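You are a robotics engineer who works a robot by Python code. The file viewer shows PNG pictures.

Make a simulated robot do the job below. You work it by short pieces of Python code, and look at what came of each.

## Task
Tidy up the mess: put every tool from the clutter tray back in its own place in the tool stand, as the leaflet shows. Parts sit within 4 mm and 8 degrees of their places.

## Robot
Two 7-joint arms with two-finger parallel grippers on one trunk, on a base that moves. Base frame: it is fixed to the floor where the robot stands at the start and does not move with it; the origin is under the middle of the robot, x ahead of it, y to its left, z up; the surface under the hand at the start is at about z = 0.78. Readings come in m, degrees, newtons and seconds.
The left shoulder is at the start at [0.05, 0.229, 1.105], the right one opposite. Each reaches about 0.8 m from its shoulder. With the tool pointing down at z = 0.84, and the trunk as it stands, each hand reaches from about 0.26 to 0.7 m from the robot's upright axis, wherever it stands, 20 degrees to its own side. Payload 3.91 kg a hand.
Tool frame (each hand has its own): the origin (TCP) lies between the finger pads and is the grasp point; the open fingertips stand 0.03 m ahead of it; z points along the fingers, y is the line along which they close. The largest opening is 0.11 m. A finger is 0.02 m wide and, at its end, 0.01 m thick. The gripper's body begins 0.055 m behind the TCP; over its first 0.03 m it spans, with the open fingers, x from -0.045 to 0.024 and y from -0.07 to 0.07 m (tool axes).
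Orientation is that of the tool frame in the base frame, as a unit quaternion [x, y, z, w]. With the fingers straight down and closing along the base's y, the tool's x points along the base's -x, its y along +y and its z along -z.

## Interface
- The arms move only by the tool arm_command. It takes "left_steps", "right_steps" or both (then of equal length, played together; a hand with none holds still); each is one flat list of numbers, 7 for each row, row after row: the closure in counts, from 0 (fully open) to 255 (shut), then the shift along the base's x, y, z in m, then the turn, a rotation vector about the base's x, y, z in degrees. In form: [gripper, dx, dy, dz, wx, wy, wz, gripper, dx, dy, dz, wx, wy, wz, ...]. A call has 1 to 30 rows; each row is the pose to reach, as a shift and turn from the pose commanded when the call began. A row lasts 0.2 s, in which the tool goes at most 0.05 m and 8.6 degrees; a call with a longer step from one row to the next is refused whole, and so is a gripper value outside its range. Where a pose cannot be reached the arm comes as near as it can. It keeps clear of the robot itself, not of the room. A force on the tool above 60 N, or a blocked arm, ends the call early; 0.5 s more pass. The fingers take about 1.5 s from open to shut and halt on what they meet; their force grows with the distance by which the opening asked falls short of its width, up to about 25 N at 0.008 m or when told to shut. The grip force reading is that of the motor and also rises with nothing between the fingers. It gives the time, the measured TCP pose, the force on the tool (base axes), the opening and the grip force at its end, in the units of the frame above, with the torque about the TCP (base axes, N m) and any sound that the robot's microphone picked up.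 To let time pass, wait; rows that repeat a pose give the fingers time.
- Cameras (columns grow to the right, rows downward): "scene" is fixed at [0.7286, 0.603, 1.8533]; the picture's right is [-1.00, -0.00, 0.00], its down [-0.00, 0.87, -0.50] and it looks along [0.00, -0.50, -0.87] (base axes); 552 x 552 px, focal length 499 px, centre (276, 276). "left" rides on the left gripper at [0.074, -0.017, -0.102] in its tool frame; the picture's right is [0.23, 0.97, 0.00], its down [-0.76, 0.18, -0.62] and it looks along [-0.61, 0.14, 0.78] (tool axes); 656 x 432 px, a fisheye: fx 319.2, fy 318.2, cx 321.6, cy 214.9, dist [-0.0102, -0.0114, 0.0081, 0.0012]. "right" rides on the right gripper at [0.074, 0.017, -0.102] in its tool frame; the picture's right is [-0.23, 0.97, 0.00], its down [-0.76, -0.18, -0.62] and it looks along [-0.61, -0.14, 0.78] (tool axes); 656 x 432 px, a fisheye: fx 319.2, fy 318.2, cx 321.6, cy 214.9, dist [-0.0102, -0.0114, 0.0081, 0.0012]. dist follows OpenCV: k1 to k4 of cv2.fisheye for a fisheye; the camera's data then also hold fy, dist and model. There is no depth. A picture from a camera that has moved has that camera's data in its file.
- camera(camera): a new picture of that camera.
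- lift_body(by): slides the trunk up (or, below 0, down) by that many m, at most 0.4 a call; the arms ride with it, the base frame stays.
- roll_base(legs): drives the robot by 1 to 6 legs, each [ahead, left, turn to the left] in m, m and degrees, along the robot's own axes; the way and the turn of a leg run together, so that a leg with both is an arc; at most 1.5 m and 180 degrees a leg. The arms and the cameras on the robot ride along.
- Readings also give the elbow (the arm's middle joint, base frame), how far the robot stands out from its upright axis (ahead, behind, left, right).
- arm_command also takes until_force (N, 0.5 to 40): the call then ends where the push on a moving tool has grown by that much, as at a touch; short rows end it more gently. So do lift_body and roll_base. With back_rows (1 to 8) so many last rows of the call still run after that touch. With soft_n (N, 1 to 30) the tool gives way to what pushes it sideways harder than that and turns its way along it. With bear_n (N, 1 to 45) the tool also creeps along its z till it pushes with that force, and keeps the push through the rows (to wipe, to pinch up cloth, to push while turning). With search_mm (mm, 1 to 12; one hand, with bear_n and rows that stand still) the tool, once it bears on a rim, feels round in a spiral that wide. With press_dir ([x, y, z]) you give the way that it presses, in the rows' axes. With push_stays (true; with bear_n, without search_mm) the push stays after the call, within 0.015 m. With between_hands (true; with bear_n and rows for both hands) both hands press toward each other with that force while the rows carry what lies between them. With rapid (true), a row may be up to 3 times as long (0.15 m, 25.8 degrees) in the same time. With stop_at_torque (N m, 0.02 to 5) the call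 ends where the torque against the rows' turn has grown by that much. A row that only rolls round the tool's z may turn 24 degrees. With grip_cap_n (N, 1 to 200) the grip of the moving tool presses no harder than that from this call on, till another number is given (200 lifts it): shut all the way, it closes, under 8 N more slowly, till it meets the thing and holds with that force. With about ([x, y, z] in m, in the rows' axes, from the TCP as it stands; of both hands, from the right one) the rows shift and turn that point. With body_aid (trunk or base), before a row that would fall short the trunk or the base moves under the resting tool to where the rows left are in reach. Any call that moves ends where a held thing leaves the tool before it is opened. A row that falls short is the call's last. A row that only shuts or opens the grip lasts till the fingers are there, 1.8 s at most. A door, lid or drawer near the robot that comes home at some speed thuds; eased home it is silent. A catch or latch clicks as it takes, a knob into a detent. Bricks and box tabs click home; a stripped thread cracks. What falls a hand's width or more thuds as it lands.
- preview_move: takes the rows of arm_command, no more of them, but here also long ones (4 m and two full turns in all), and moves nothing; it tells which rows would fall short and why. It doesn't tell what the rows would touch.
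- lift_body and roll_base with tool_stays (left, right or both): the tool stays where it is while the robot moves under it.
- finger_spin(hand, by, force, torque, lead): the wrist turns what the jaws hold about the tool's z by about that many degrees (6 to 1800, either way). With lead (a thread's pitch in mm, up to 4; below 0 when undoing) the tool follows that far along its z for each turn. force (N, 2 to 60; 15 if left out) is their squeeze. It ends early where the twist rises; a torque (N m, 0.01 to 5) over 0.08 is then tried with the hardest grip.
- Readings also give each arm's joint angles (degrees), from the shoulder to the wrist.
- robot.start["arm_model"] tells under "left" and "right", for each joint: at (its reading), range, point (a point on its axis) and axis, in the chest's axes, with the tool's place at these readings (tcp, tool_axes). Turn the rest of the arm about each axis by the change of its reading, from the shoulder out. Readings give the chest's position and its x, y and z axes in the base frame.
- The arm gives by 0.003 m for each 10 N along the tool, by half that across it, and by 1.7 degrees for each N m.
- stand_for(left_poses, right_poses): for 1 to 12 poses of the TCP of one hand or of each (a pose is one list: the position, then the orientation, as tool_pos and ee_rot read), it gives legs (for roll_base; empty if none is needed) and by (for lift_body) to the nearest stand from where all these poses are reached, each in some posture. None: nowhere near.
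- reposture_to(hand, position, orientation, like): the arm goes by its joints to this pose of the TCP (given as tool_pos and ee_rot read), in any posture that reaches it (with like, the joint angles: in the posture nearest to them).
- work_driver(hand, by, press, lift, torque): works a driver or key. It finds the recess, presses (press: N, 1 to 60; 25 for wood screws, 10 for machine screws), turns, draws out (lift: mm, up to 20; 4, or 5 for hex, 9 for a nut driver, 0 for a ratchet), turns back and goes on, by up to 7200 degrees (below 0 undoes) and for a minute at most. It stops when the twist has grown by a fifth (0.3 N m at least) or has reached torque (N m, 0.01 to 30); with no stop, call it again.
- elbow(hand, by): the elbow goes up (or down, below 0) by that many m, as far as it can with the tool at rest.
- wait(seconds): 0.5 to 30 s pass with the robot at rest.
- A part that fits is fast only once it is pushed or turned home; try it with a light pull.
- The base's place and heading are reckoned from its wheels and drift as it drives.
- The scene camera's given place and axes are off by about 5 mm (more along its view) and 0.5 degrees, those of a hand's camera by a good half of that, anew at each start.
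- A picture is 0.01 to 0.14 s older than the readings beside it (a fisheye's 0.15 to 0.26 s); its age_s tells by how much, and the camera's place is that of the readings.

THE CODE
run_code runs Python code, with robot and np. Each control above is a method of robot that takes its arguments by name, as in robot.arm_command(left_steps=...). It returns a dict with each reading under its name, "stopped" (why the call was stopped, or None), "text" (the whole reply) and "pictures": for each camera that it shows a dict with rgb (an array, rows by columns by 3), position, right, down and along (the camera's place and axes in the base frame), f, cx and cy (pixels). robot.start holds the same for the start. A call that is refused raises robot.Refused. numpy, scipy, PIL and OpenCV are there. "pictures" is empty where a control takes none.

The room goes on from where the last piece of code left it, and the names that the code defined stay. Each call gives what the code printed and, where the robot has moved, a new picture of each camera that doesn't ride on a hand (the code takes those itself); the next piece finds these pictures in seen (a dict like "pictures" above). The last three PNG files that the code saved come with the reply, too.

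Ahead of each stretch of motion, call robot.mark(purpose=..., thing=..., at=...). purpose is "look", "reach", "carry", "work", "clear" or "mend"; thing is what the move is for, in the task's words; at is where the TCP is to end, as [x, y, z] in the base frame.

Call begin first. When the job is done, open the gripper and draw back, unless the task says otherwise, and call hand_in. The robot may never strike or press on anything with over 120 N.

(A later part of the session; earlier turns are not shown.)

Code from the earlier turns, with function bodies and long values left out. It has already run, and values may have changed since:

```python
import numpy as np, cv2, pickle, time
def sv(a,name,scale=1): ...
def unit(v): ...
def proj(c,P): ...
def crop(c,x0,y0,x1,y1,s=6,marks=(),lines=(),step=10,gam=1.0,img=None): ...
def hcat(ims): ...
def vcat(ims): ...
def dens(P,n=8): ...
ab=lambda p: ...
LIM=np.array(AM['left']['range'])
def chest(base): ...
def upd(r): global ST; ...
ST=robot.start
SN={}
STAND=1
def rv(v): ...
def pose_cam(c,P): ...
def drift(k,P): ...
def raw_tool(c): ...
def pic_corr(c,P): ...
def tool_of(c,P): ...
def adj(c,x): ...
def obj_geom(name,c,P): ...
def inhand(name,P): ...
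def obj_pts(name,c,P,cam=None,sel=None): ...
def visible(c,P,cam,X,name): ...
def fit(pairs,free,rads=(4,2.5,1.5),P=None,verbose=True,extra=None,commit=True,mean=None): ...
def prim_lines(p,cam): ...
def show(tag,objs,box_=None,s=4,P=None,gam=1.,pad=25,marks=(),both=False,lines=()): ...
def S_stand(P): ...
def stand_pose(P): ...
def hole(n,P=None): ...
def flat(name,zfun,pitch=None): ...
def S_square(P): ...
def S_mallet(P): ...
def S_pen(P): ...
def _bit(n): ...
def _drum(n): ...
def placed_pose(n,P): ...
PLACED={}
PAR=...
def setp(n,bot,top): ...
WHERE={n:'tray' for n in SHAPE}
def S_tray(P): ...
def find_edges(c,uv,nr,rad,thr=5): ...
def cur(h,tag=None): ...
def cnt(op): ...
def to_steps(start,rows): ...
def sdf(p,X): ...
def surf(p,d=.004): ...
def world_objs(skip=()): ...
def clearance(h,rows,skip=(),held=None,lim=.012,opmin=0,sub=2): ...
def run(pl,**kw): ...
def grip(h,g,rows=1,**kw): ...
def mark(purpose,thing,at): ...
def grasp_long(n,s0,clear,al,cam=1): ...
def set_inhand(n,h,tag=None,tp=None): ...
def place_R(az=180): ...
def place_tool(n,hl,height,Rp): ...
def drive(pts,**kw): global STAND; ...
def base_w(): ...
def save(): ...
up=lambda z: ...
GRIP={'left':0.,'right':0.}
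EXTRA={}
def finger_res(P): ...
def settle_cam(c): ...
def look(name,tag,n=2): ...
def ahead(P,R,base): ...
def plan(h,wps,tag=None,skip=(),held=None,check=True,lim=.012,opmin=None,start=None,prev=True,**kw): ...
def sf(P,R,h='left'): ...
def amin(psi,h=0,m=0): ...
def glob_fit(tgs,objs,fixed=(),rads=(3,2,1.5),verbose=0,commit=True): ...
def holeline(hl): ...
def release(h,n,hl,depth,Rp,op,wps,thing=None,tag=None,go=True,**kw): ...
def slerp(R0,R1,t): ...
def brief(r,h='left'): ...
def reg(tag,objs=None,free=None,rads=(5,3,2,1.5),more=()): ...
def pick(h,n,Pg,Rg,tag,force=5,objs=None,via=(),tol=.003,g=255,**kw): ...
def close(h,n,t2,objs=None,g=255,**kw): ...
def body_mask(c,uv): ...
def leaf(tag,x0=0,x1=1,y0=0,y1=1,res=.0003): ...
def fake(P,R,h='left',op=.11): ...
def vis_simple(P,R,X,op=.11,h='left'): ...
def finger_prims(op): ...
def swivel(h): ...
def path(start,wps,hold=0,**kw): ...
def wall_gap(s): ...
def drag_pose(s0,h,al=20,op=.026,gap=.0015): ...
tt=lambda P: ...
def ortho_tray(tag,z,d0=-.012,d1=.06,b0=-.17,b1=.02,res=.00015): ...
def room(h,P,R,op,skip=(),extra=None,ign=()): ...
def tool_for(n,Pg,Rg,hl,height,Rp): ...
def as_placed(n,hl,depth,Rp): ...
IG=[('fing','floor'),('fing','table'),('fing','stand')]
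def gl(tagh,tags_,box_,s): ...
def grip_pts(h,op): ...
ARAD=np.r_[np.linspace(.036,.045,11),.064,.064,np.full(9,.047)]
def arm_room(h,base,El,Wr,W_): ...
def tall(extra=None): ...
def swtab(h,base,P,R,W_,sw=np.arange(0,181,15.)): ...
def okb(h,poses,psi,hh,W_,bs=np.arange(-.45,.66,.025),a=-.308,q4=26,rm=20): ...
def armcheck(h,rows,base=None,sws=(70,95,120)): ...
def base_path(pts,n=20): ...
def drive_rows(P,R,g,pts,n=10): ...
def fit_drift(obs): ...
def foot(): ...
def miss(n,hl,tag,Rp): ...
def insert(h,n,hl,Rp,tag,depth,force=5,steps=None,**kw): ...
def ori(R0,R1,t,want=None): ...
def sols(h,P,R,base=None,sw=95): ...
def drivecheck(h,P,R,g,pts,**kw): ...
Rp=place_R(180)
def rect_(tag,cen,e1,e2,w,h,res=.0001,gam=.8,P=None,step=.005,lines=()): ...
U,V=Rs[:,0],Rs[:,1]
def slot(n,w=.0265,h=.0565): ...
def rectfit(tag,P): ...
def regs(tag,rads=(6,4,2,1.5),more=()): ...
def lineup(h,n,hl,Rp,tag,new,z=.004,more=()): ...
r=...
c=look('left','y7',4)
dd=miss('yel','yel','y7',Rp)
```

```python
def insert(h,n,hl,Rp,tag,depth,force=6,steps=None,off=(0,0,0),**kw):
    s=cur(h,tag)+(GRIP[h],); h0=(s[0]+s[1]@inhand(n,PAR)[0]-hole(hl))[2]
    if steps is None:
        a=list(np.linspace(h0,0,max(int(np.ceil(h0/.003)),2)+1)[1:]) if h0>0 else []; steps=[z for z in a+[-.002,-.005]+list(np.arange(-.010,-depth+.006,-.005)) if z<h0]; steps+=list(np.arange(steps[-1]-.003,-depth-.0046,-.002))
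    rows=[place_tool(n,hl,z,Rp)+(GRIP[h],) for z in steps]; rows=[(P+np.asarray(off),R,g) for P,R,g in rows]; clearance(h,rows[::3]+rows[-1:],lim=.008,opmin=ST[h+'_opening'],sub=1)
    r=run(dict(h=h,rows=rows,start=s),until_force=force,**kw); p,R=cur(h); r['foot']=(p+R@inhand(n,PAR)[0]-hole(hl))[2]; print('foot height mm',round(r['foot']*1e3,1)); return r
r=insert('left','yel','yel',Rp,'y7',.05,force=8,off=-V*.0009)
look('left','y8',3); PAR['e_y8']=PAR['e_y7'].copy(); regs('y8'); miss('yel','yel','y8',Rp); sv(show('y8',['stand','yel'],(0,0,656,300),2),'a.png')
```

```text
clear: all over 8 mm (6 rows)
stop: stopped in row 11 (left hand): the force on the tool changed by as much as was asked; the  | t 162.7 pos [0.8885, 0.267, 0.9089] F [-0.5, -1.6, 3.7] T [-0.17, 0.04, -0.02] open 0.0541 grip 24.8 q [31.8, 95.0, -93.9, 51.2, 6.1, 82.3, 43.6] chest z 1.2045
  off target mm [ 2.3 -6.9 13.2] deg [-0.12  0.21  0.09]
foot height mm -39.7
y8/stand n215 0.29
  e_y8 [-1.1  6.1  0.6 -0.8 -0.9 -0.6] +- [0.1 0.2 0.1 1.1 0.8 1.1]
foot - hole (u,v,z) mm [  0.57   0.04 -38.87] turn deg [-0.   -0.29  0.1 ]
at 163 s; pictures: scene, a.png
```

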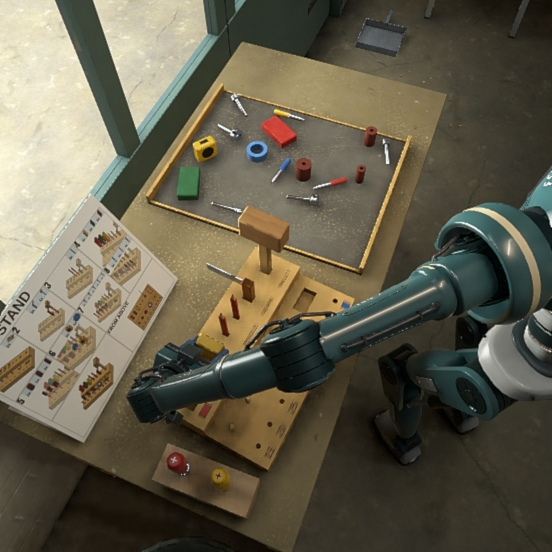

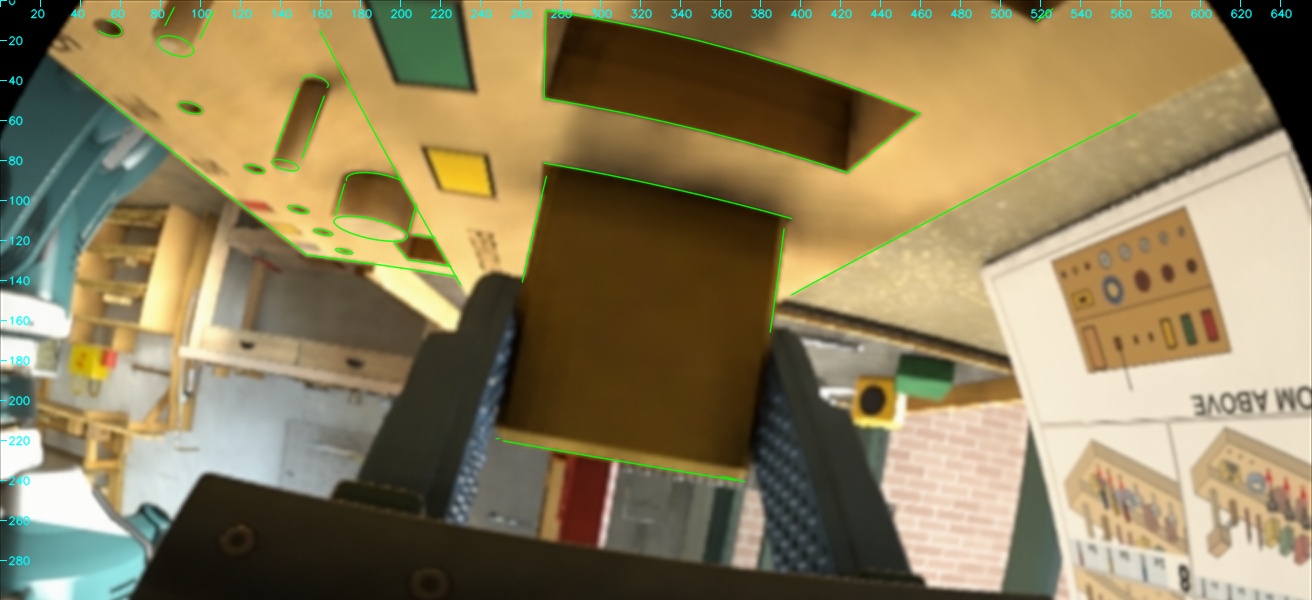

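```python
PLACED['yel']=('yel',.0395,Rp); WHERE['yel']='stand'
W_=tall(); res=[]
for al in (30,35,40,45):
  for s0 in (.080,.086):
    Pg,Rg=grasp_long('grn',s0,.002,al,-1)
    best=[]
    for psi in (-55,-65,-75,-85):
      for b in np.arange(-.1,.2,.02):
        for hh in np.arange(-.2,.06,.02):
          t=swtab('left',(-.303,b,psi,hh),Pg,Rg,W_,np.array([80.,95,110,125]))
          if t is None: continue
          sc=min((t[0]-15)*2,t[2][t[1]>3].min() if (t[1]>3).any() else -99)
          best.append((round(sc,1),psi,round(b,2),round(hh,2),round(t[0],1),np.round(t[1]).tolist(),np.round(t[2]).tolist()))
    best.sort(reverse=True); print(al,s0,best[:2])
WHERE['yel']='left'
```

```text
30 0.08 [(np.float64(18.5), -75, np.float64(0.1), np.float64(-0.18), np.float64(24.2), [22.0, 22.0, 22.0, 22.0], [27.0, 21.0, 20.0, 23.0]), (np.float64(18.0), -85, np.float64(0.14), np.float64(-0.16), np.float64(24.2), [22.0, 22.0, 22.0, 22.0], [23.0, 18.0, 18.0, 22.0])]
30 0.086 [(np.float64(19.6), -75, np.float64(0.08), np.float64(-0.12), np.float64(24.8), [23.0, 23.0, 23.0, 23.0], [22.0, 20.0, 22.0, 27.0]), (np.float64(19.1), -75, np.float64(0.08), np.float64(-0.1), np.float64(24.5), [23.0, 23.0, 23.0, 23.0], [21.0, 20.0, 23.0, 28.0])]
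35 0.08 [(np.float64(18.8), -85, np.float64(0.12), np.float64(-0.14), np.float64(24.7), [23.0, 23.0, 23.0, 23.0], [23.0, 19.0, 19.0, 24.0]), (np.float64(18.2), -75, np.float64(0.08), np.float64(-0.18), np.float64(24.1), [22.0, 22.0, 22.0, 22.0], [32.0, 27.0, 25.0, 27.0])]
35 0.086 [(np.float64(19.5), -75, np.float64(0.08), np.float64(-0.18), np.float64(25.3), [23.0, 23.0, 23.0, 23.0], [27.0, 22.0, 19.0, 22.0]), (np.float64(18.1), -85, np.float64(0.12), np.float64(-0.16), np.float64(24.9), [23.0, 23.0, 23.0, 23.0], [24.0, 19.0, 18.0, 22.0])]
40 0.08 [(np.float64(17.3), -85, np.float64(0.12), np.float64(-0.2), np.float64(23.7), [22.0, 22.0, 22.0, 22.0], [21.0, 29.0, 26.0, 25.0]), (np.float64(16.9), -75, np.float64(0.08), np.float64(-0.2), np.float64(25.9), [24.0, 24.0, 24.0, 24.0], [17.0, 23.0, 21.0, 21.0])]
40 0.086 [(np.float64(18.0), -85, np.float64(0.12), np.float64(-0.2), np.float64(24.7), [23.0, 23.0, 23.0, 23.0], [18.0, 24.0, 21.0, 20.0]), (np.float64(17.5), -75, np.float64(0.06), np.float64(-0.14), np.float64(23.8), [22.0, 22.0, 22.0, 22.0], [24.0, 20.0, 19.0, 20.0])]
45 0.08 [(np.float64(18.3), -75, np.float64(0.06), np.float64(-0.16), np.float64(24.6), [23.0, 23.0, 23.0, 23.0], [27.0, 22.0, 19.0, 18.0]), (np.float64(17.5), -75, np.float64(0.06), np.float64(-0.18), np.float64(23.8), [22.0, 22.0, 22.0, 22.0], [26.0, 27.0, 24.0, 23.0])]
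45 0.086 [(np.float64(18.7), -75, np.float64(0.06), np.float64(-0.18), np.float64(24.4), [22.0, 22.0, 22.0, 22.0], [24.0, 24.0, 20.0, 19.0]), (np.float64(15.6), -85, np.float64(0.1), np.float64(-0.16), np.float64(22.8), [21.0, 21.0, 21.0, 21.0], [26.0, 22.0, 19.0, 18.0])]
at 163 s; pictures: none, as the robot has not moved
```

```python
print(LIM.tolist(), swivel('left'))
for al in (35,40,45):
    Pg,Rg=grasp_long('grn',.084,.002,al,-1); print('W',ab(Pg-Rg[:,2]*.19),(Pg-Rg[:,2]*.19)[2])
    for sws in ([140.,155,170],[20.,35,50]):
        best=[]
        for psi in (-55,-65,-75,-85):
          for b in np.arange(-.06,.24,.02):
            for hh in np.arange(-.2,.06,.02):
              t=swtab('left',(-.303,b,psi,hh),Pg,Rg,W_,np.array(sws))
              if t is None: continue
              sc=min((t[0]-15)*2,t[2][t[1]>3].min() if (t[1]>3).any() else -99)
              best.append((round(float(sc),1),psi,round(float(b),2),round(float(hh),2),round(float(t[0]),1),np.round(t[1]).tolist(),np.round(t[2]).tolist()))
        best.sort(reverse=True); print(al,sws,best[:2])
Pg,Rg=grasp_long('grn',.084,.002,40,-1)
for bs in ((-.303,.08,-75,-.12),(-.303,.07,-75,-.10),(-.303,.09,-75,-.08)):
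    t=swtab('left',bs,Pg,Rg,W_); print(bs,round(t[0],1),np.round(t[1]),np.round(t[2])); sols('left',Pg,Rg,bs,120)
```

```text
[[-66.0, 170.0], [-23.0, 147.0], [-147.0, 147.0], [2.0, 144.0], [-164.0, 164.0], [-115.0, 115.0], [-172.0, 172.0]] 150.55796790177288
W [0.515 0.239] 0.9771106924587989
35 [140.0, 155, 170] [(24.9, -75, 0.08, -0.14, 27.5, [25.0, 25.0, 25.0], [25.0, 33.0, 41.0]), (24.3, -75, 0.08, -0.12, 27.6, [26.0, 26.0, 26.0], [24.0, 33.0, 41.0])]
35 [20.0, 35, 50] [(25.2, -75, 0.08, -0.12, 27.6, [22.0, 26.0, 26.0], [42.0, 38.0, 31.0]), (25.0, -75, 0.08, -0.14, 27.5, [21.0, 24.0, 25.0], [35.0, 31.0, 32.0])]
W [0.508 0.254] 0.9661456857353358
40 [140.0, 155, 170] [(20.5, -75, 0.08, -0.2, 26.5, [25.0, 25.0, 25.0], [21.0, 26.0, 33.0]), (18.7, -85, 0.12, -0.2, 24.4, [22.0, 22.0, 22.0], [24.0, 28.0, 34.0])]
40 [20.0, 35, 50] [(25.7, -85, 0.12, -0.12, 27.9, [24.0, 26.0, 26.0], [33.0, 29.0, 27.0]), (24.3, -75, 0.08, -0.12, 29.7, [23.0, 27.0, 28.0], [28.0, 24.0, 25.0])]
W [0.503 0.267] 0.9538520606561673
45 [140.0, 155, 170] [(18.3, -75, 0.06, -0.18, 24.2, [22.0, 22.0, 22.0], [22.0, 26.0, 31.0]), (17.8, -65, 0.04, -0.2, 23.9, [22.0, 22.0, 22.0], [20.0, 23.0, 28.0])]
45 [20.0, 35, 50] [(21.2, -65, 0.04, -0.12, 25.6, [24.0, 24.0, 24.0], [29.0, 26.0, 24.0]), (21.2, -85, 0.12, -0.1, 27.8, [26.0, 26.0, 26.0], [32.0, 29.0, 21.0])]
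(-0.303, 0.08, -75, -0.12) 29.7 [19. 22. 26. 28. 28. 28. 28. 28. 28. 28. 28. 28. 28.] [42. 31. 25. 25. 19.  6. -2. -3.  2. 10. 18. 27. 36.]
[[67, 105, -97, 30, 159, -70, 100], [67, 105, -97, 30, -21, 70, -80]]
(-0.303, 0.07, -75, -0.1) 25.8 [22. 24. 24. 24. 24. 24. 24. 24. 24. 24. 24. 24. 24.] [52. 45. 37. 29. 22. 15. 11. 10. 13. 18. 24. 31. 39.]
[[77, 103, -108, 26, 159, -71, 97], [77, 103, -108, 26, -21, 71, -83]]
(-0.303, 0.09, -75, -0.08) 29.8 [23. 26. 28. 28. 28. 28. 28. 28. 28. 28. 28. 28. 28.] [ 47.  39.  29.  19.   5.  -6. -11.  -9.  -4.   4.  15.  24.  34.]
[[81, 103, -112, 30, 159, -66, 98], [81, 103, -112, 30, -21, 66, -82]]
at 163 s; pictures: none, as the robot has not moved
```

```python
WHERE['yel']='stand'; W_=tall()
for al in (30,35,40):
    Pg,Rg=grasp_long('grn',.083,.002,al,-1); Pd,Rd=tool_for('grn',Pg,Rg,'grn',-.042,Rp); print(al,room('left',Pd,Rd,.066,skip=('grn',)),room('left',Pg,Rg,.074,skip=('grn',),ign=IG),okb('left',[(Pd,Rd),tool_for('grn',Pg,Rg,'grn',.22,Rp)],-45,.1,W_))
Pg,Rg=grasp_long('grn',.083,.002,35,-1)
for b in (.06,.07,.08):
  for hh in (-.08,-.10,-.12):
    o=np.array([swtab('left',(-.304,b,-75,hh+dz),Pg+up(dz+e),Rg,W_,np.arange(90,166,15.))[2] for dz,e in ((0,0),(0,.035),(.03,.035),(.06,.035),(.09,.035),(.12,.035))])
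    print(b,hh,round(swtab('left',(-.304,b,-75,hh),Pg,Rg,W_)[0],1),np.round(o.min(0)))
print(EXTRA['leaflet'])
WHERE['yel']='left'
```

```text
30 (10.2, 'wrist', 'sdR') (25.6, 'fing', 'bitA')       -      
35 (15.5, 'wrist', 'sdR') (23.6, 'fing', 'bitA')       -      
40 (22.7, 'cam', 'sdR') (21.6, 'fing', 'bitA')  0.25.. 0.30 
0.06 -0.08 15.1 [35. 35. 37. 40. 44. 49.]
0.06 -0.1 18.0 [34. 35. 37. 40. 44. 49.]
0.06 -0.12 19.0 [36. 36. 37. 40. 44. 49.]
0.07 -0.08 20.6 [23. 24. 28. 32. 38. 44.]
0.07 -0.1 22.5 [23. 24. 28. 32. 37. 44.]
0.07 -0.12 23.2 [24. 24. 28. 32. 37. 44.]
0.08 -0.08 24.3 [10. 12. 16. 24. 32. 40.]
0.08 -0.1 25.7 [10. 12. 17. 24. 32. 39.]
0.08 -0.12 26.4 [11. 12. 16. 24. 32. 39.]
(array([1.1382, 0.403 , 0.7835]), array([[-0.36  ,  0.4665, -0.8079],
       [-0.933 , -0.18  ,  0.3117],
       [-0.    ,  0.866 ,  0.5001]]), [{'k': 'box', 'lo': array([ 0.  ,  0.  , -0.01]), 'hi': array([0.4192, 0.2972, 0.    ]), 'fit': True}])
at 163 s; pictures: none, as the robot has not moved
```

```python
WHERE['yel']='stand'; W_=tall()
Pg,Rg=grasp_long('grn',.083,.002,39,-1); GQ=(-.304,.07,-75); GH=-.115
print(swtab('left',GQ+(GH,),Pg,Rg,W_))
b0=base_w(); dz=b0[3]-GH
p,R=cur('left','y8')
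Pq,Rq=ahead(Pg+up(dz),Rg,GQ); print('pick pose in present frame',ab(Pq),Pq[2])
pl=plan('left',[(p+up(.06),R,255),(Pq,Rq,255)],tag='y8',lim=.03)
Pb,Rb=ahead(Pg+up(dz+.04),Rg,GQ); print(ab(Pb),Pb[2],ori(R,Rb,None)); sols('left',Pb,Rb,sw=130)
ROUTE=[(-.313,.15,-59),GQ]
drivecheck('left',Pb,Rb,cnt(.074),ROUTE,lim=.06)
WHERE['yel']='left'
```

```text
(np.float64(25.01214478734792), array([20.9439, 23.0121, 23.0121, 23.0121, 23.0121, 23.0121, 23.0121, 23.0121, 23.0121, 23.0121, 23.0121, 23.0121, 23.0121]), array([55.6563, 48.3586, 40.9986, 33.2996, 26.0768, 19.9437, 15.0825, 14.7938, 16.7519, 21.2138, 27.3342, 34.4658, 42.1218]))
pick pose in present frame [0.376 0.747] 1.0367900641473338
clear: fing-yel -12.0@1, fing-stand 27.1@1 (24 rows)
every row is in reach
[0.376 0.747] 1.0767900641473336 (np.float64(134.00087963705457), np.float64(43.520737708135904))
[[47, 104, -87, 25, 168, -75, 99], [47, 104, -87, 25, -12, 75, -81]]
base to bench min 0.304
clear: fing-leaflet 48.1@14 (20 rows)
arm room on the way [ 87. 107. 126.]
at 163 s; pictures: scene
```

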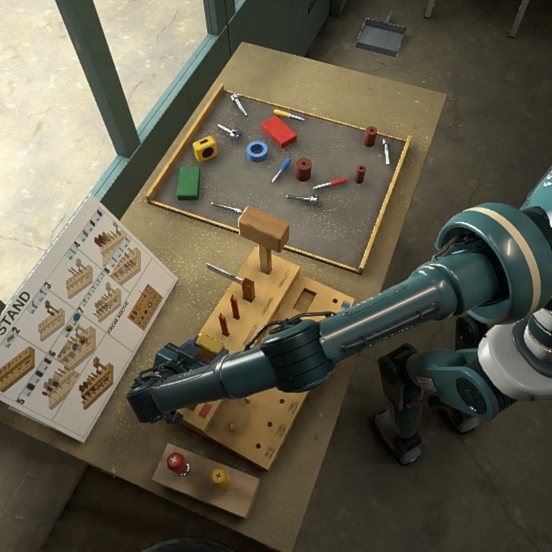

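```python
look('scene','S22',2)
pL,RL,_=EXTRA['leaflet']; L_=dens(np.array([[0,0,0],[.4192,0,0],[.4192,.2972,0],[0,.2972,0],[0,0,0]]),16)@RL.T+pL
def boxl(e):
    p,R,pr=e; return [l@R.T+p for q in pr for l in prim_lines(q,R.T@(np.array([.7,.6,1.85])-p))]
sv(hcat([show('S22',['mallet'],(0,180,300,530),2.4,lines=[L_]+boxl(EXTRA['sdR'])),show('y3',['mallet'],(400,0,656,300),2.4,lines=[L_])]),'a.png')
```

```text
at 163 s; pictures: a.png
```

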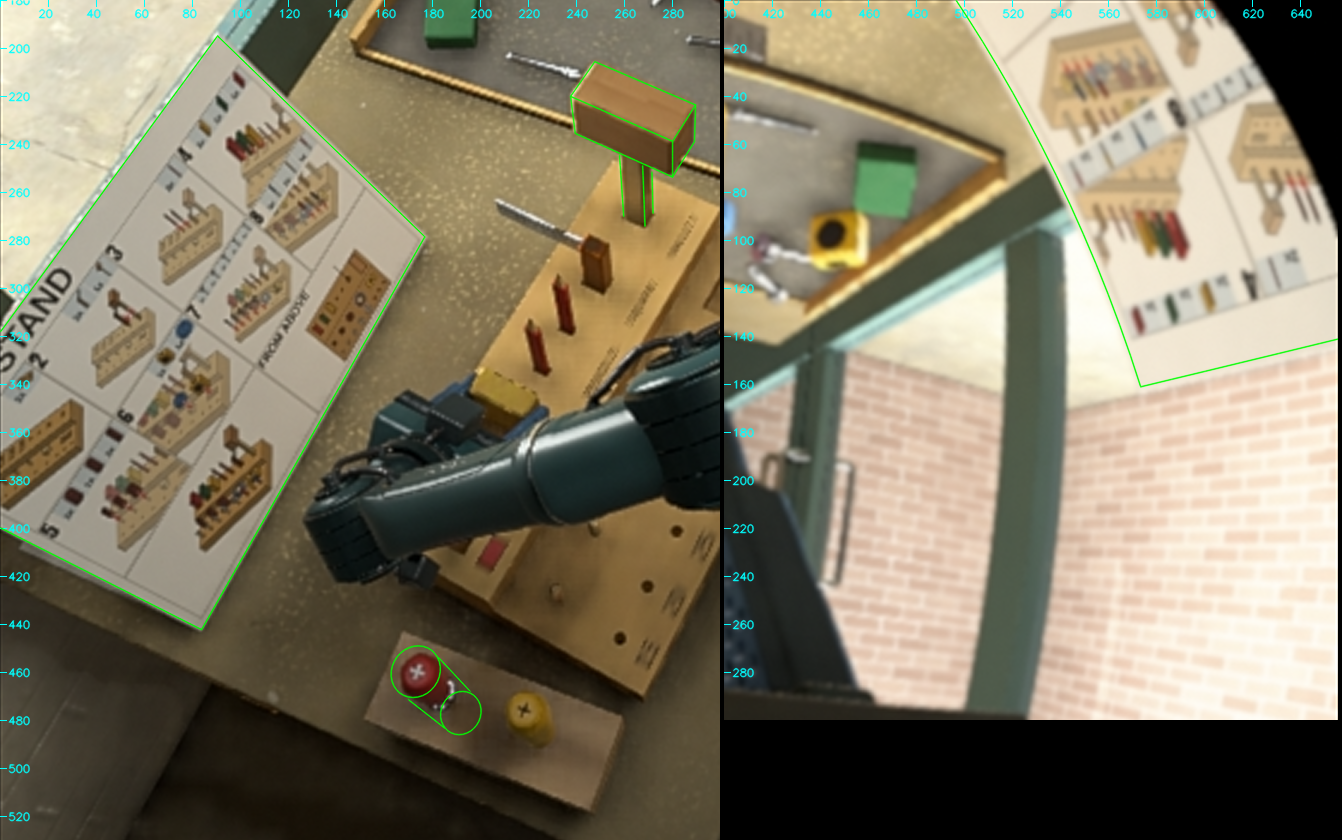

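```python
r=release('left','yel','yel',.0395,Rp,.068,[up(.05)-U*.01],'yellow sanding block')
look('left','y9',3); PAR['e_y9']=PAR['e_y8'].copy(); regs('y9')
def depth_fit(tag,n,cands):
    out=[]
    hl,d0,R_=PLACED[n]
    for d in cands:
        PLACED[n]=(hl,d,R_); c=SN[tag]; cam=pose_cam(c,PAR); X,Tn,Vi=obj_pts(n,c,PAR,cam); ok=Vi&visible(c,PAR,cam,X,n)&(np.abs(Tn[:,2])<.5)
        uv=proj(cam,X[ok]); t=unit(proj(cam,X[ok]+Tn[ok]*1e-4)-uv); off,g,st=find_edges(c,uv,np.c_[-t[:,1],t[:,0]],4); out.append((round(d*1e3,1),int(g.sum()),round(float(np.median(np.abs(off[g]))),2)))
    PLACED[n]=(hl,d0,R_); print(out)
depth_fit('y9','yel',[.037,.038,.039,.040,.041,.042,.045])
sv(show('y9',['yel','stand'],(100,0,560,260),2.8),'a.png')
p,R=cur('left'); g=cnt(.074); Pb,Rb=ahead(Pg+up(dz+.04),Rg,GQ)
wps=[(p+.3*(Pb-p)*[1,1,0]+up(.06),ori(R,Rb,.25),g),(p+.7*(Pb-p)*[1,1,0]+up(.105),ori(R,Rb,.65),g),(Pb,Rb,g)]
pl=plan('left',wps,lim=.05); armcheck('left',pl['rows'])
```

```text
clear: fing-yel 2.7@1 (5 rows)
stop: None | t 164.7 pos [0.8919, 0.2781, 0.9592] F [-0.1, 0.9, 0.0] T [-0.01, 0.05, -0.01] open 0.0683 grip 0.1 q [32.5, 101.4, -89.1, 54.6, 1.6, 84.9, 48.2] chest z 1.2045
  off target mm [-1.1  2.2  0.3] deg [ 0.62 -0.04  0.03]
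y9/stand n193 0.19
  e_y9 [-1.1  5.6  0.1 -1.6 -5.8  2.1] +- [0.4 0.4 0.3 1.4 1.4 1.4]
[(37.0, 36, 2.28), (38.0, 40, 1.6), (39.0, 40, 1.64), (40.0, 40, 1.18), (41.0, 39, 0.88), (42.0, 31, 1.74), (45.0, 29, 1.84)]
clear: fing-yel 14.6@1, cam-sdR 45.4@2, fing-penF 50.0@1 (23 rows)
every row is in reach
arm room by swivel (70, 95, 120) [82. 87. 90.] rows [1 1 1] swivel now 146
at 165 s; pictures: scene, a.png
```

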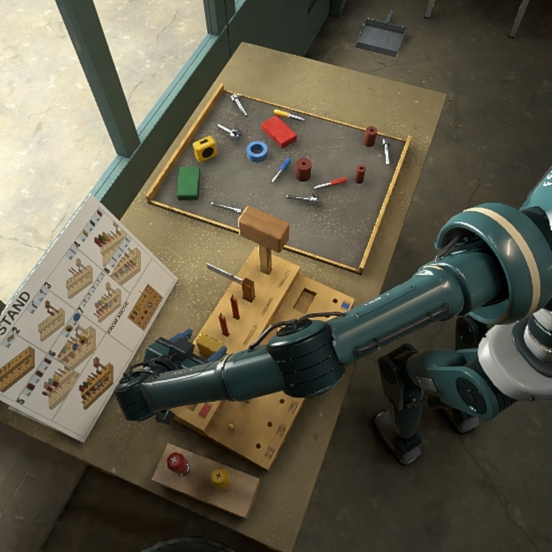

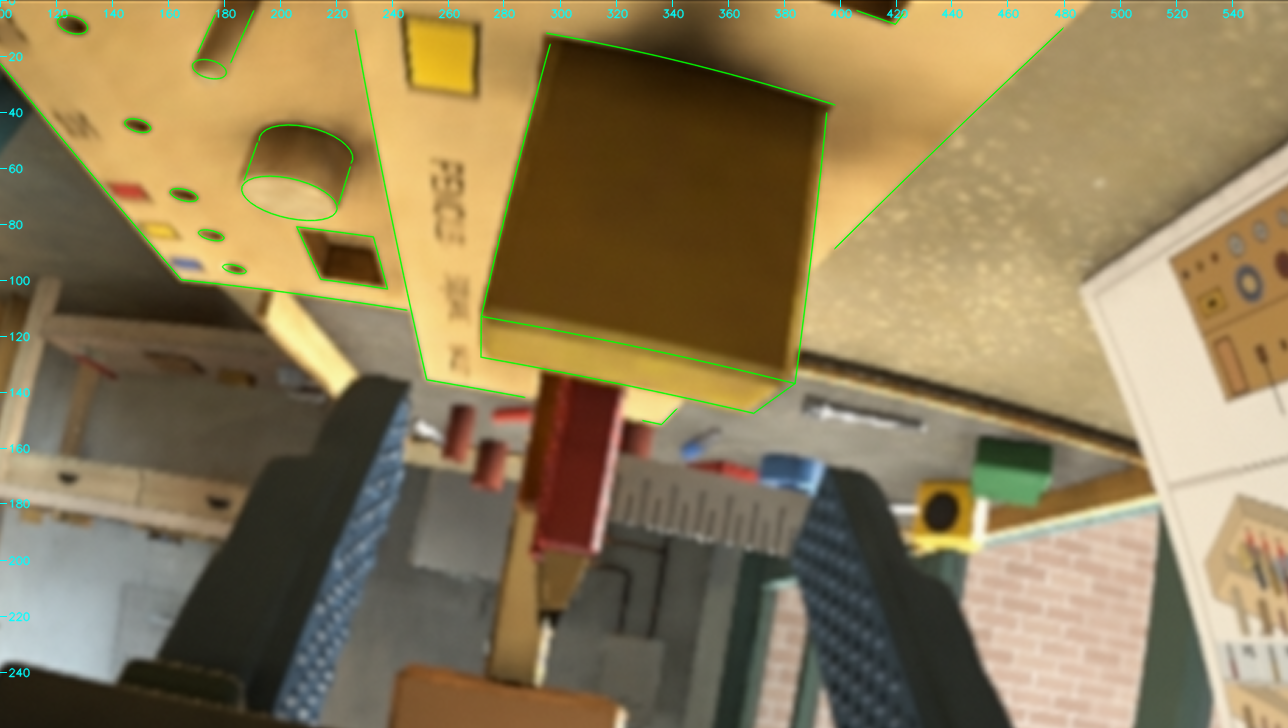

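```python
save(); mark('reach','green sanding block',Pg)
r=run(pl); print('swivel',swivel('left'),base_w())
if not r['stopped']:
    p,R=cur('left'); drivecheck('left',p,R,g,ROUTE,lim=.05)
    drive(ROUTE); look('left','g1',3); reg('g1',free={'D%d'%STAND:[.01,.01,.02]},rads=(10,6,3,2)); print(base_w(),swivel('left'),ST['left_joint angles'])
    sv(show('g1',['grn','tray','red','roll','tape','stand','mallet'],(0,0,656,432),2),'a.png')
    p,R=cur('left','g1'); print(np.round((p-Pg)*1e3,1),ab(p),ab(Pg))
```

```text
stop: None | t 170.3 pos [1.0355, 0.4251, 1.0764] F [0.7, 0.5, -0.2] T [0.02, 0.01, 0.02] open 0.0745 grip 0.1 q [53.7, 106.5, -87.3, 28.9, -18.5, 73.2, -79.0] chest z 1.2045
  off target mm [-1.7 -0.9 -0.4] deg [ 0.14 -0.07  0.15]
swivel 123.69196594226156 (-0.315, 0.229, -42.8, 0.101)
base to bench min 0.304
clear: fing-leaflet 49.5@14 (20 rows)
arm room on the way [ 84. 107. 130.]
legs [[0.0626, -0.0482, -16.22], [0.0774, -0.023, -16.0]]
stop None base (-0.304, 0.068, -74.7, 0.101) chest z 1.2044
   stops so far : 1
g1/tray n53 0.45; g1/grn n70 0.61; g1/red n68 0.45; g1/dS n56 0.45; g1/dM n55 0.25; g1/dL n60 0.47; g1/roll n60 0.23; g1/tape n80 0.65
  D8 [ -8.2 -14.1 -15. ] +- [0.3 0.4 0.6]
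(-0.304, 0.07, -75.0, 0.101) 123.78784248043411 [53.7, 106.3, -87.4, 28.6, -18.4, 73.3, -79.1]
[  0.7   5.1 256.5] [0.556 0.145] [0.557 0.14 ]
at 173 s; pictures: scene, a.png
```

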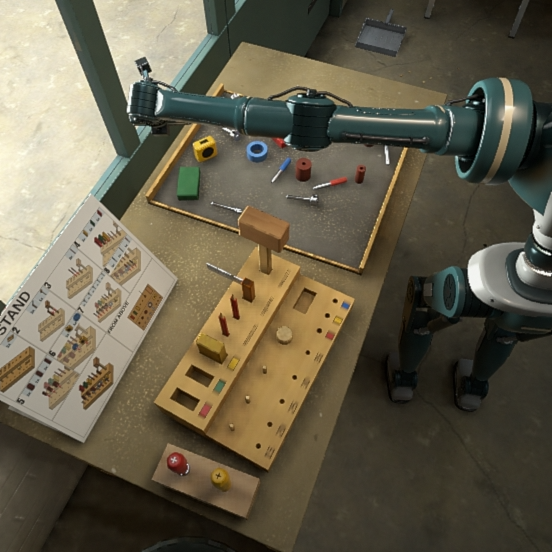

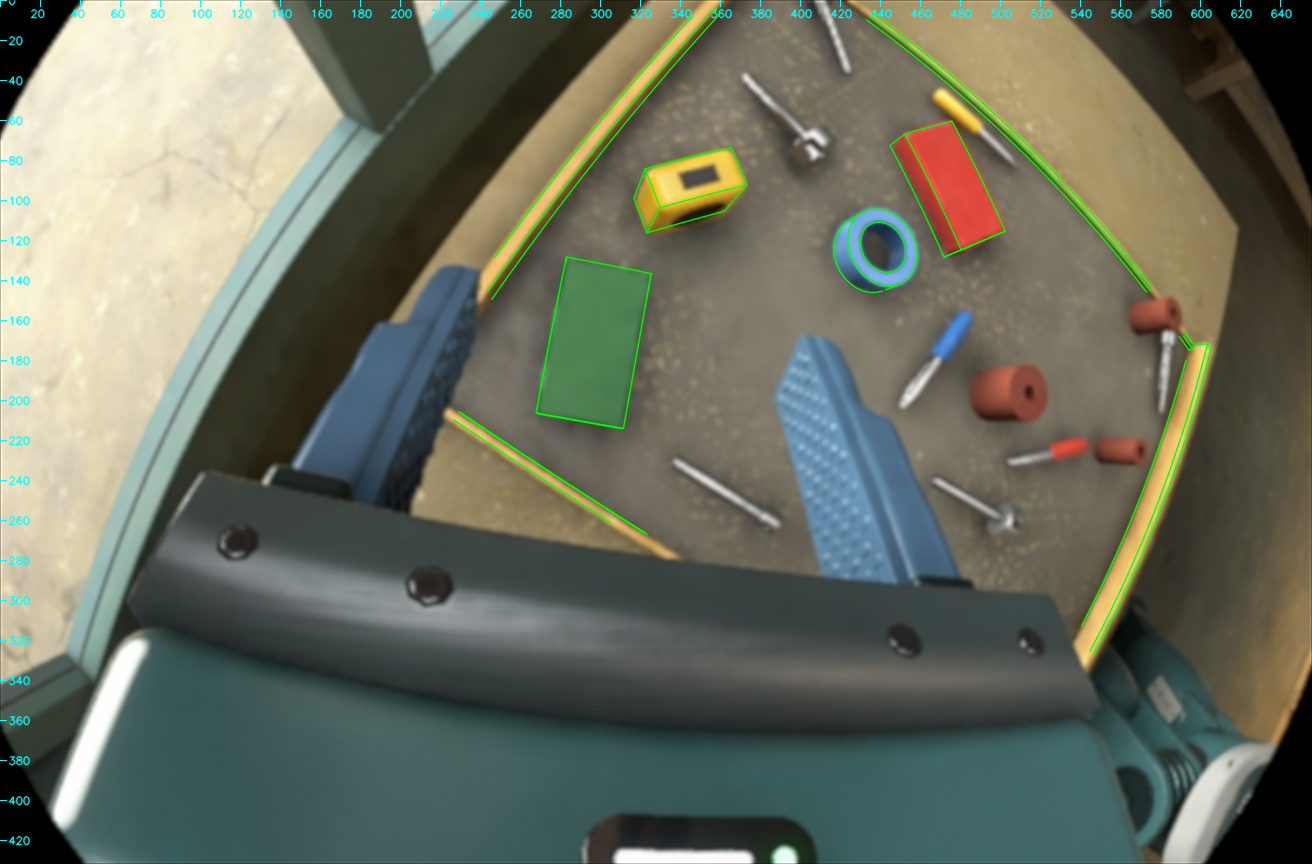

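```python
def arm_now(h,dz=0):
    dp,dR=drift(STAND,PAR); El=dR@np.array(ST[h+'_elbow'])+dp; p,R=cur(h); Wr=p-R[:,2]*.19; c,Rc=chest(base_w()); S=c+Rc@[.05,.229*(1 if h=='left' else -1),0]
    return np.vstack([np.linspace(Wr,El,12),np.linspace(El,S,10)])+up(dz)
W_=tall()
for dz_ in np.arange(0,-.27,-.03):
    X=arm_now('left',dz_); o={n:(sdf(q,(X-p_)@Rn)-ARAD).min() for n,(p_,Rn,pr) in W_.items() for q in pr[-1:]}; n=min(o,key=o.get); print(round(dz_,2),n,round(o[n]*1e3),end='; ')
c=look('scene','S23',2); cam=pose_cam(c,PAR); X=arm_now('left'); th=np.linspace(0,2*np.pi,33)
ls=[x+r_*(np.cos(th)[:,None]*cam['right']+np.sin(th)[:,None]*cam['down']) for x,r_ in list(zip(X,ARAD))[::1]]
sv(show('S23',['mallet'],(100,40,552,280),3,lines=ls[::3]+[ls[11]]),'a.png')
p,R=cur('left'); clearance('left',[(p+up(z),R,g) for z in np.arange(0,-.22,-.02)],lim=.05)
```

```text
0.0 mallet 145; -0.03 mallet 117; -0.06 mallet 91; -0.09 mallet 65; -0.12 mallet 43; -0.15 mallet 22; -0.18 mallet 11; -0.21 mallet 10; -0.24 mallet 10; -0.27 mallet 16; clear: fing-grn 36.5@11 (11 rows)
at 173 s; pictures: a.png
```

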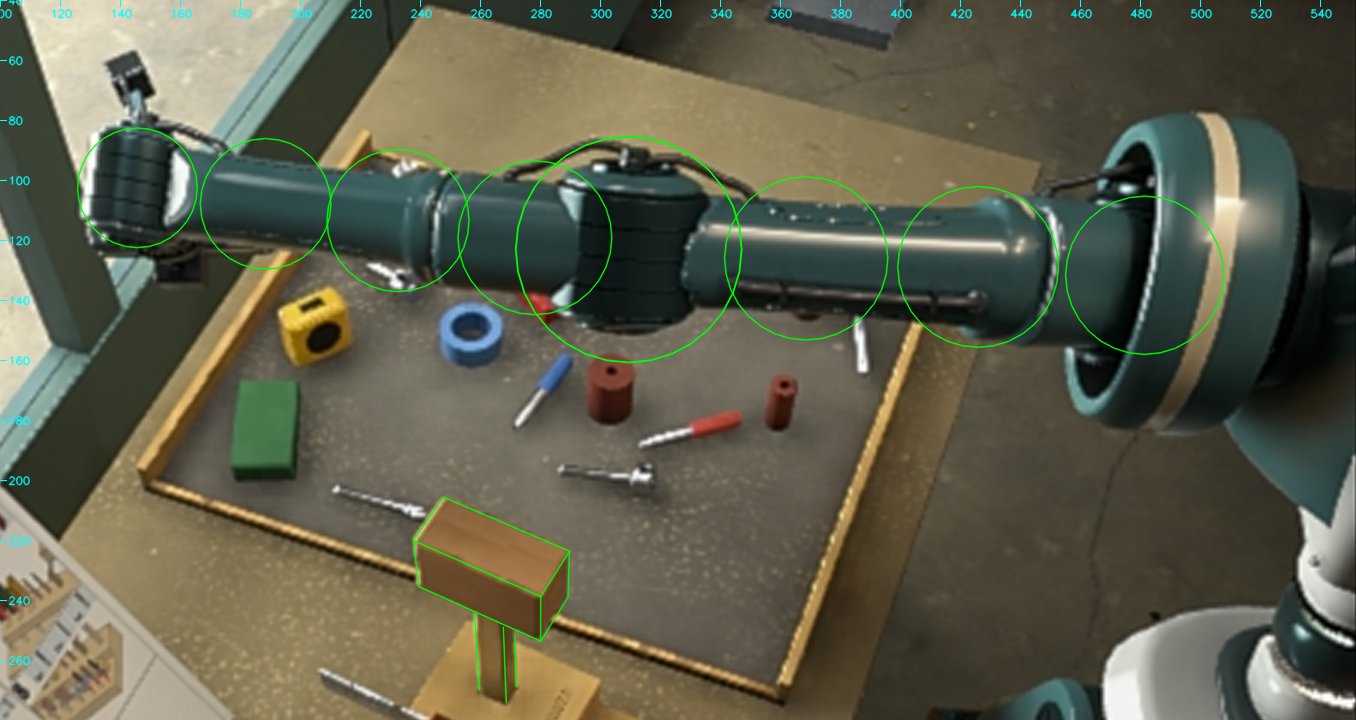

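```python
r=upd(robot.lift_body(by=-.212)); brief(r); print(base_w(),r['stands out'])
look('left','g2',3); reg('g2'); p,R=cur('left','g2'); print(np.round((p-Pg)*1e3,1))
P2=fit([('g2','grn'),('g1','grn'),('y2','grn'),('y2d','grn')],{'p_grn':[.002,.002,.01]},rads=(4,2),commit=False); print((P2['p_grn']-PAR['p_grn'])*1e3)
sv(show('g2',['grn','tray','red','roll','tape'],(0,0,656,432),2),'a.png')
pl=plan('left',[(Pg,Rg,g,.45)],tag='g2',blend=2); armcheck('left',pl['rows'],sws=(110,125,140))
```

```text
stop: None | t 175.9 pos [0.9953, -0.1987, 0.8643] F [-0.6, -0.5, -0.2] T [0.0, 0.0, 0.01] open 0.0745 grip 0.1 q [53.4, 106.4, -87.5, 28.7, -18.0, 73.2, -79.1] chest z 0.9936
(-0.304, 0.07, -75.0, -0.11) [0.415, 0.295, 0.9, 0.578]
g2/tray n33 0.39; g2/grn n56 0.39; g2/red n48 0.81; g2/dS n8 0.11; g2/dL n59 0.14; g2/roll n57 0.11; g2/tape n17 0.67
  e_g2 [-2.1 -1.1  1.3 -1.  -1.3  0.3] +- [0.2 0.1 0.3 1.5 1.  0.5]
[ 0.   3.2 44.9]
g2/grn n67 0.48; g1/grn n69 0.76; y2/grn n66 0.53; y2d/grn n64 0.35
  p_grn [ 984.7 -323.4 1613.6] +- [0.2 0.1 3.1]
[ 0.074  -0.1168  6.6467]
clear: fing-floor 2.0@4, fing-grn 9.9@3, fing-table 10.1@4 (4 rows)
every row is in reach
arm room by swivel (110, 125, 140) [12. 15. 21.] rows [1 1 1] swivel now 124
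at 176 s; pictures: scene, a.png
```

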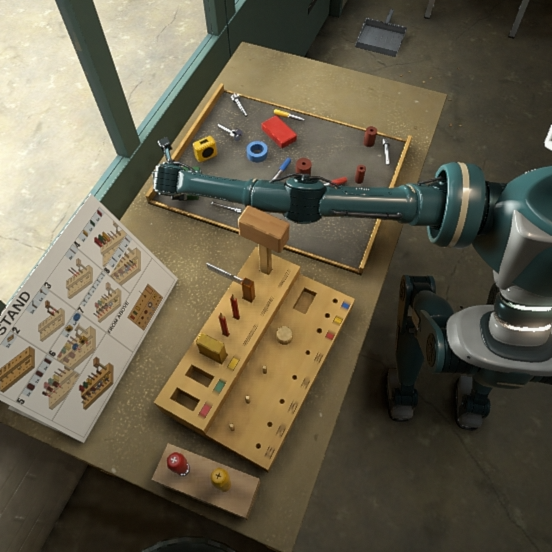

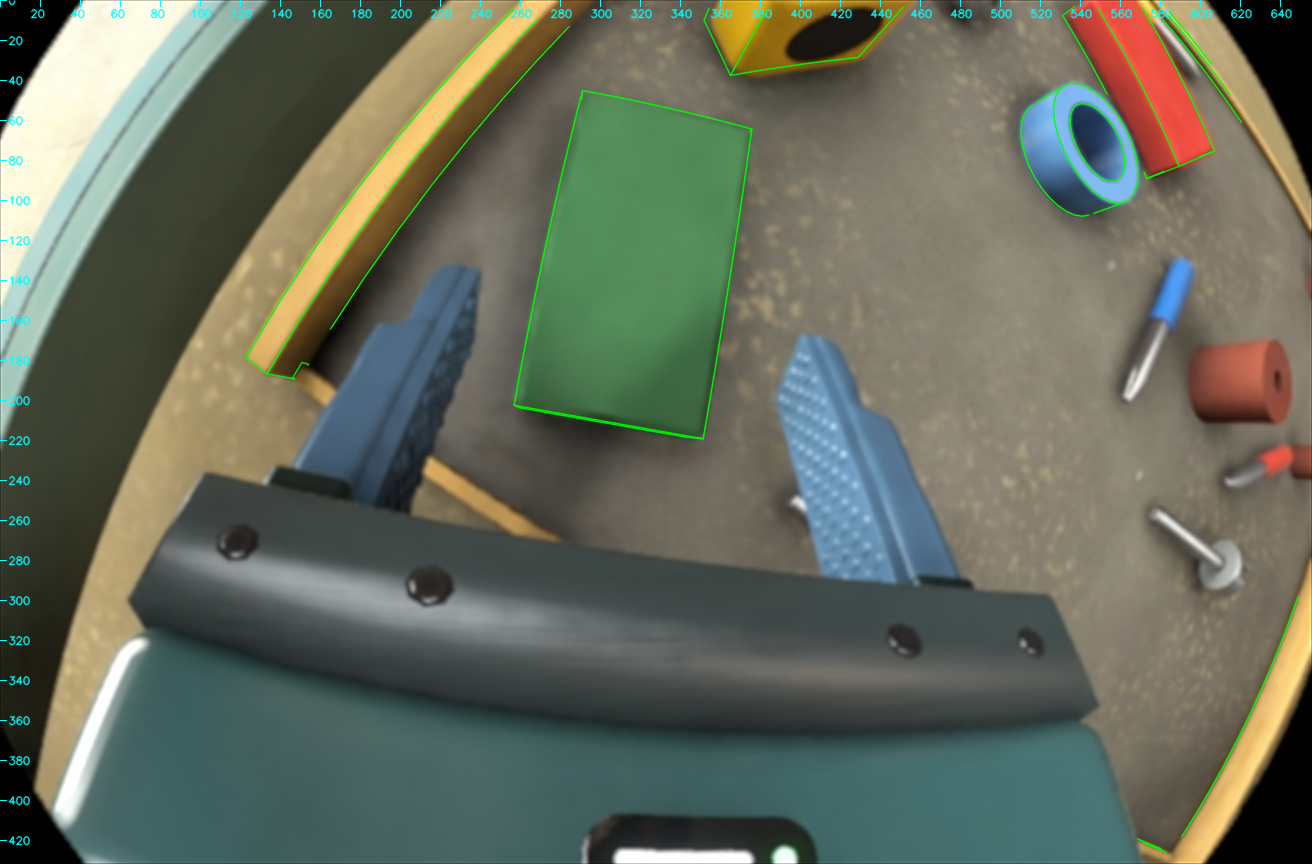

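```python
PAR['p_grn']=P2['p_grn']; Pg,Rg=grasp_long('grn',.083,.002,39,-1)
t3=pick('left','grn',Pg,Rg,'g2',tol=.004)
if t3: sv(show(t3,['grn','tray'],(100,0,560,300),2.6),'a.png')
```

```text
clear: fing-floor 2.0@4, fing-grn 9.7@2, fing-table 10.1@4 (4 rows)
stop: None | t 178.7 pos [0.9939, -0.2012, 0.82] F [0.6, -0.6, 0.3] T [-0.03, 0.0, 0.01] open 0.0745 grip 0.0 q [61.4, 104.3, -101.0, 29.7, -12.7, 68.6, -82.5] chest z 0.9936
  off target mm [ 1.4  2.  -0.8] deg [ 0.16 -0.11  0.25]
g2d/tray n25 0.22; g2d/grn n58 0.61; g2d/red n19 0.95; g2d/dL n16 0.16; g2d/roll n57 0.15; g2d/tape n9 1.22
  e_g2d [-1.2 -1.7 -0.1  0.3 -0.8 -1.4] +- [0.1 0.1 0.2 1.7 1.2 0.5]
left to go mm [-0.1 -0.5  0.7]
part shift [ -0.6   0.3 -11.1]
stop: None | t 179.8 pos [0.9938, -0.2012, 0.8198] F [0.5, -0.4, -0.7] T [-0.03, 0.07, 0.02] open 0.0542 grip 24.6 q [61.5, 104.3, -101.1, 29.7, -12.6, 68.6, -82.5] chest z 0.9936
g2dg/tray n25 0.23; g2dg/red n18 1.21; g2dg/dL n16 0.13; g2dg/roll n59 0.11; g2dg/tape n1 0.58
  e_g2dg [-1.  -0.5 -0.3  0.2  0.  -1.2] +- [0.3 0.1 0.3 1.8 1.6 0.6]
in hand [0.062  0.     0.0752]
at 180 s; pictures: scene, a.png
```

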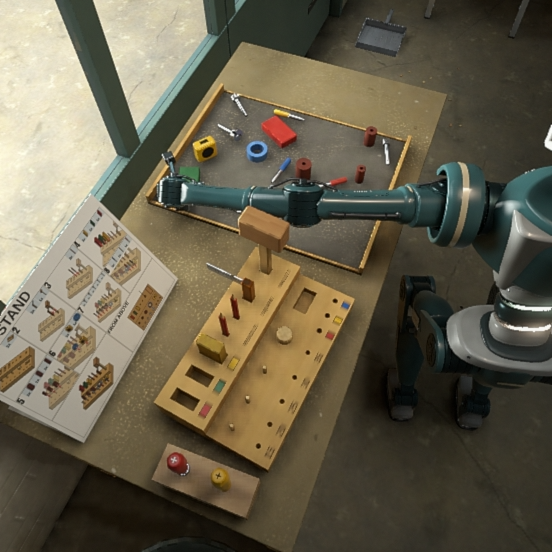

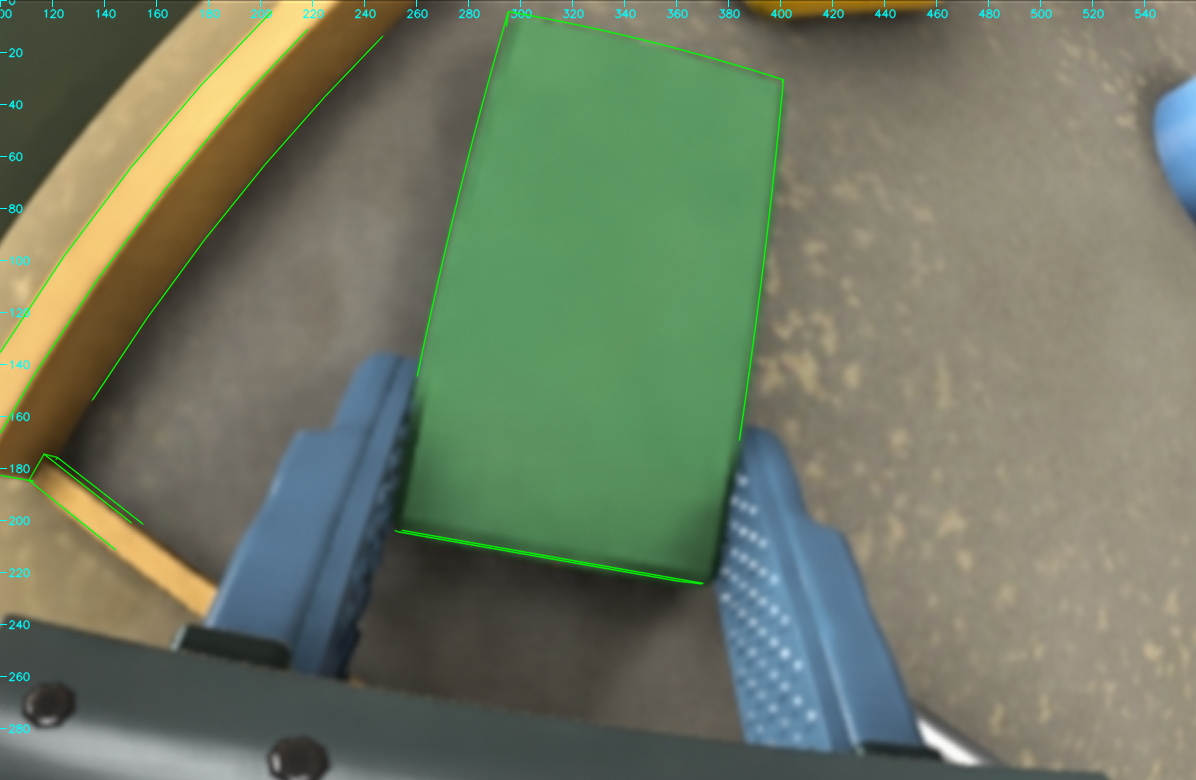

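```python
GP=(-.311,.275,-46); ROUTE=[(-.313,.17,-60.5),GP]
P5,R5=place_tool('grn','grn',.007,Rp); Pd,Rd=place_tool('grn','grn',-.042,Rp); W_=tall()
for hh in (.1,.14):
  for P,R in ((P5+up(.06),R5),(P5,R5),(Pd,Rd)): t=swtab('left',GP+(hh,),P,R,W_,np.arange(90,166,15.)); print(hh,round(t[0]),np.round(t[1]),np.round(t[2]))
mark('carry','green sanding block',Pd)
r=upd(robot.lift_body(by=.25)); brief(r)
p,R=cur('left'); drivecheck('left',p,R,255,ROUTE,held='grn',opmin=.054,lim=.06); print(ab(drive_rows(p,R,255,ROUTE)[-1][0]))
```

```text
0.1 57 [15. 20. 23. 24. 24. 23.] [126. 130. 132. 132. 132. 132.]
0.1 52 [17. 22. 25. 27. 27. 25.] [72. 75. 78. 78. 78. 78.]
0.1 45 [17.  8.  5.  5. 14. 26.] [30. 33. 35. 37. 39. 40.]
0.14 54 [17. 21. 24. 26. 26. 25.] [129. 132. 132. 132. 132. 132.]
0.14 47 [15. 11.  9. 11. 23. 26.] [74. 77. 78. 78. 78. 78.]
0.14 37 [18. 22. 20. 17. 21. 25.] [33. 35. 36. 38. 40. 40.]
stop: None | t 183.6 pos [0.9935, -0.2006, 1.0695] F [-0.5, -0.4, -0.8] T [0.0, 0.03, 0.01] open 0.0542 grip 25.0 q [62.7, 104.1, -101.3, 29.0, -13.4, 69.1, -82.4] chest z 1.2414
base to bench min 0.304
clear: held-leaflet 28.4@9, fing-leaflet 49.4@7 (20 rows)
arm room on the way [100. 121. 141.]
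base to bench min 0.304
[0.407 0.756]
at 184 s; pictures: scene
```

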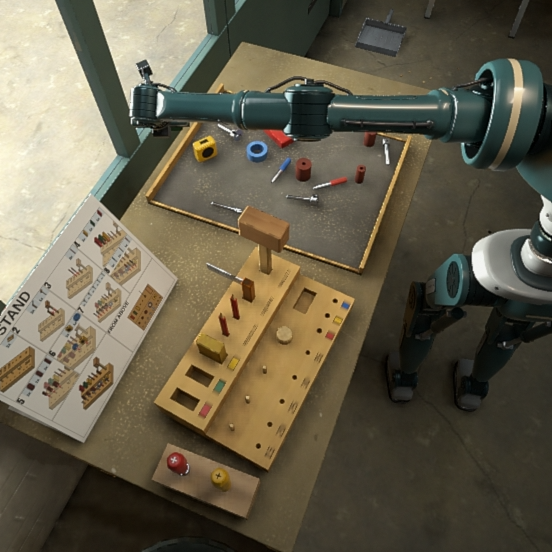

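```python
ROUTE=[(-.345,.16,-61),GP]
drivecheck('left',p,R,255,ROUTE,held='grn',opmin=.054,lim=.08)
drive(ROUTE); look('left','g3',3); look('scene','S24',2)
reg('g3',['stand','yel','square','tray'],free={'D%d'%STAND:[.01,.01,.02]},rads=(10,6,3,2)); print(base_w())
sv(show('g3',['stand','grn','yel','square','tray'],(0,0,656,432),2,lines=[L_]),'a.png')
```

```text
base to bench min 0.307
clear: held-leaflet 55.1@9, fing-leaflet 68.6@7 (20 rows)
arm room on the way [101. 122. 143.]
legs [[-0.0992, -0.0038, 14.01], [-0.0724, 0.096, 15.0]]
stop None base (-0.309, 0.273, -46.0, 0.138) chest z 1.2411
   stops so far : 1
g3/stand n250 0.22; g3/yel n55 0.82; g3/square n94 0.64; g3/tray n54 0.22
  D9 [ -5.9 -15.4 -10.8] +- [0.2 0.5 0.8]
(-0.31, 0.273, -45.8, 0.138)
at 186 s; pictures: scene, a.png
```

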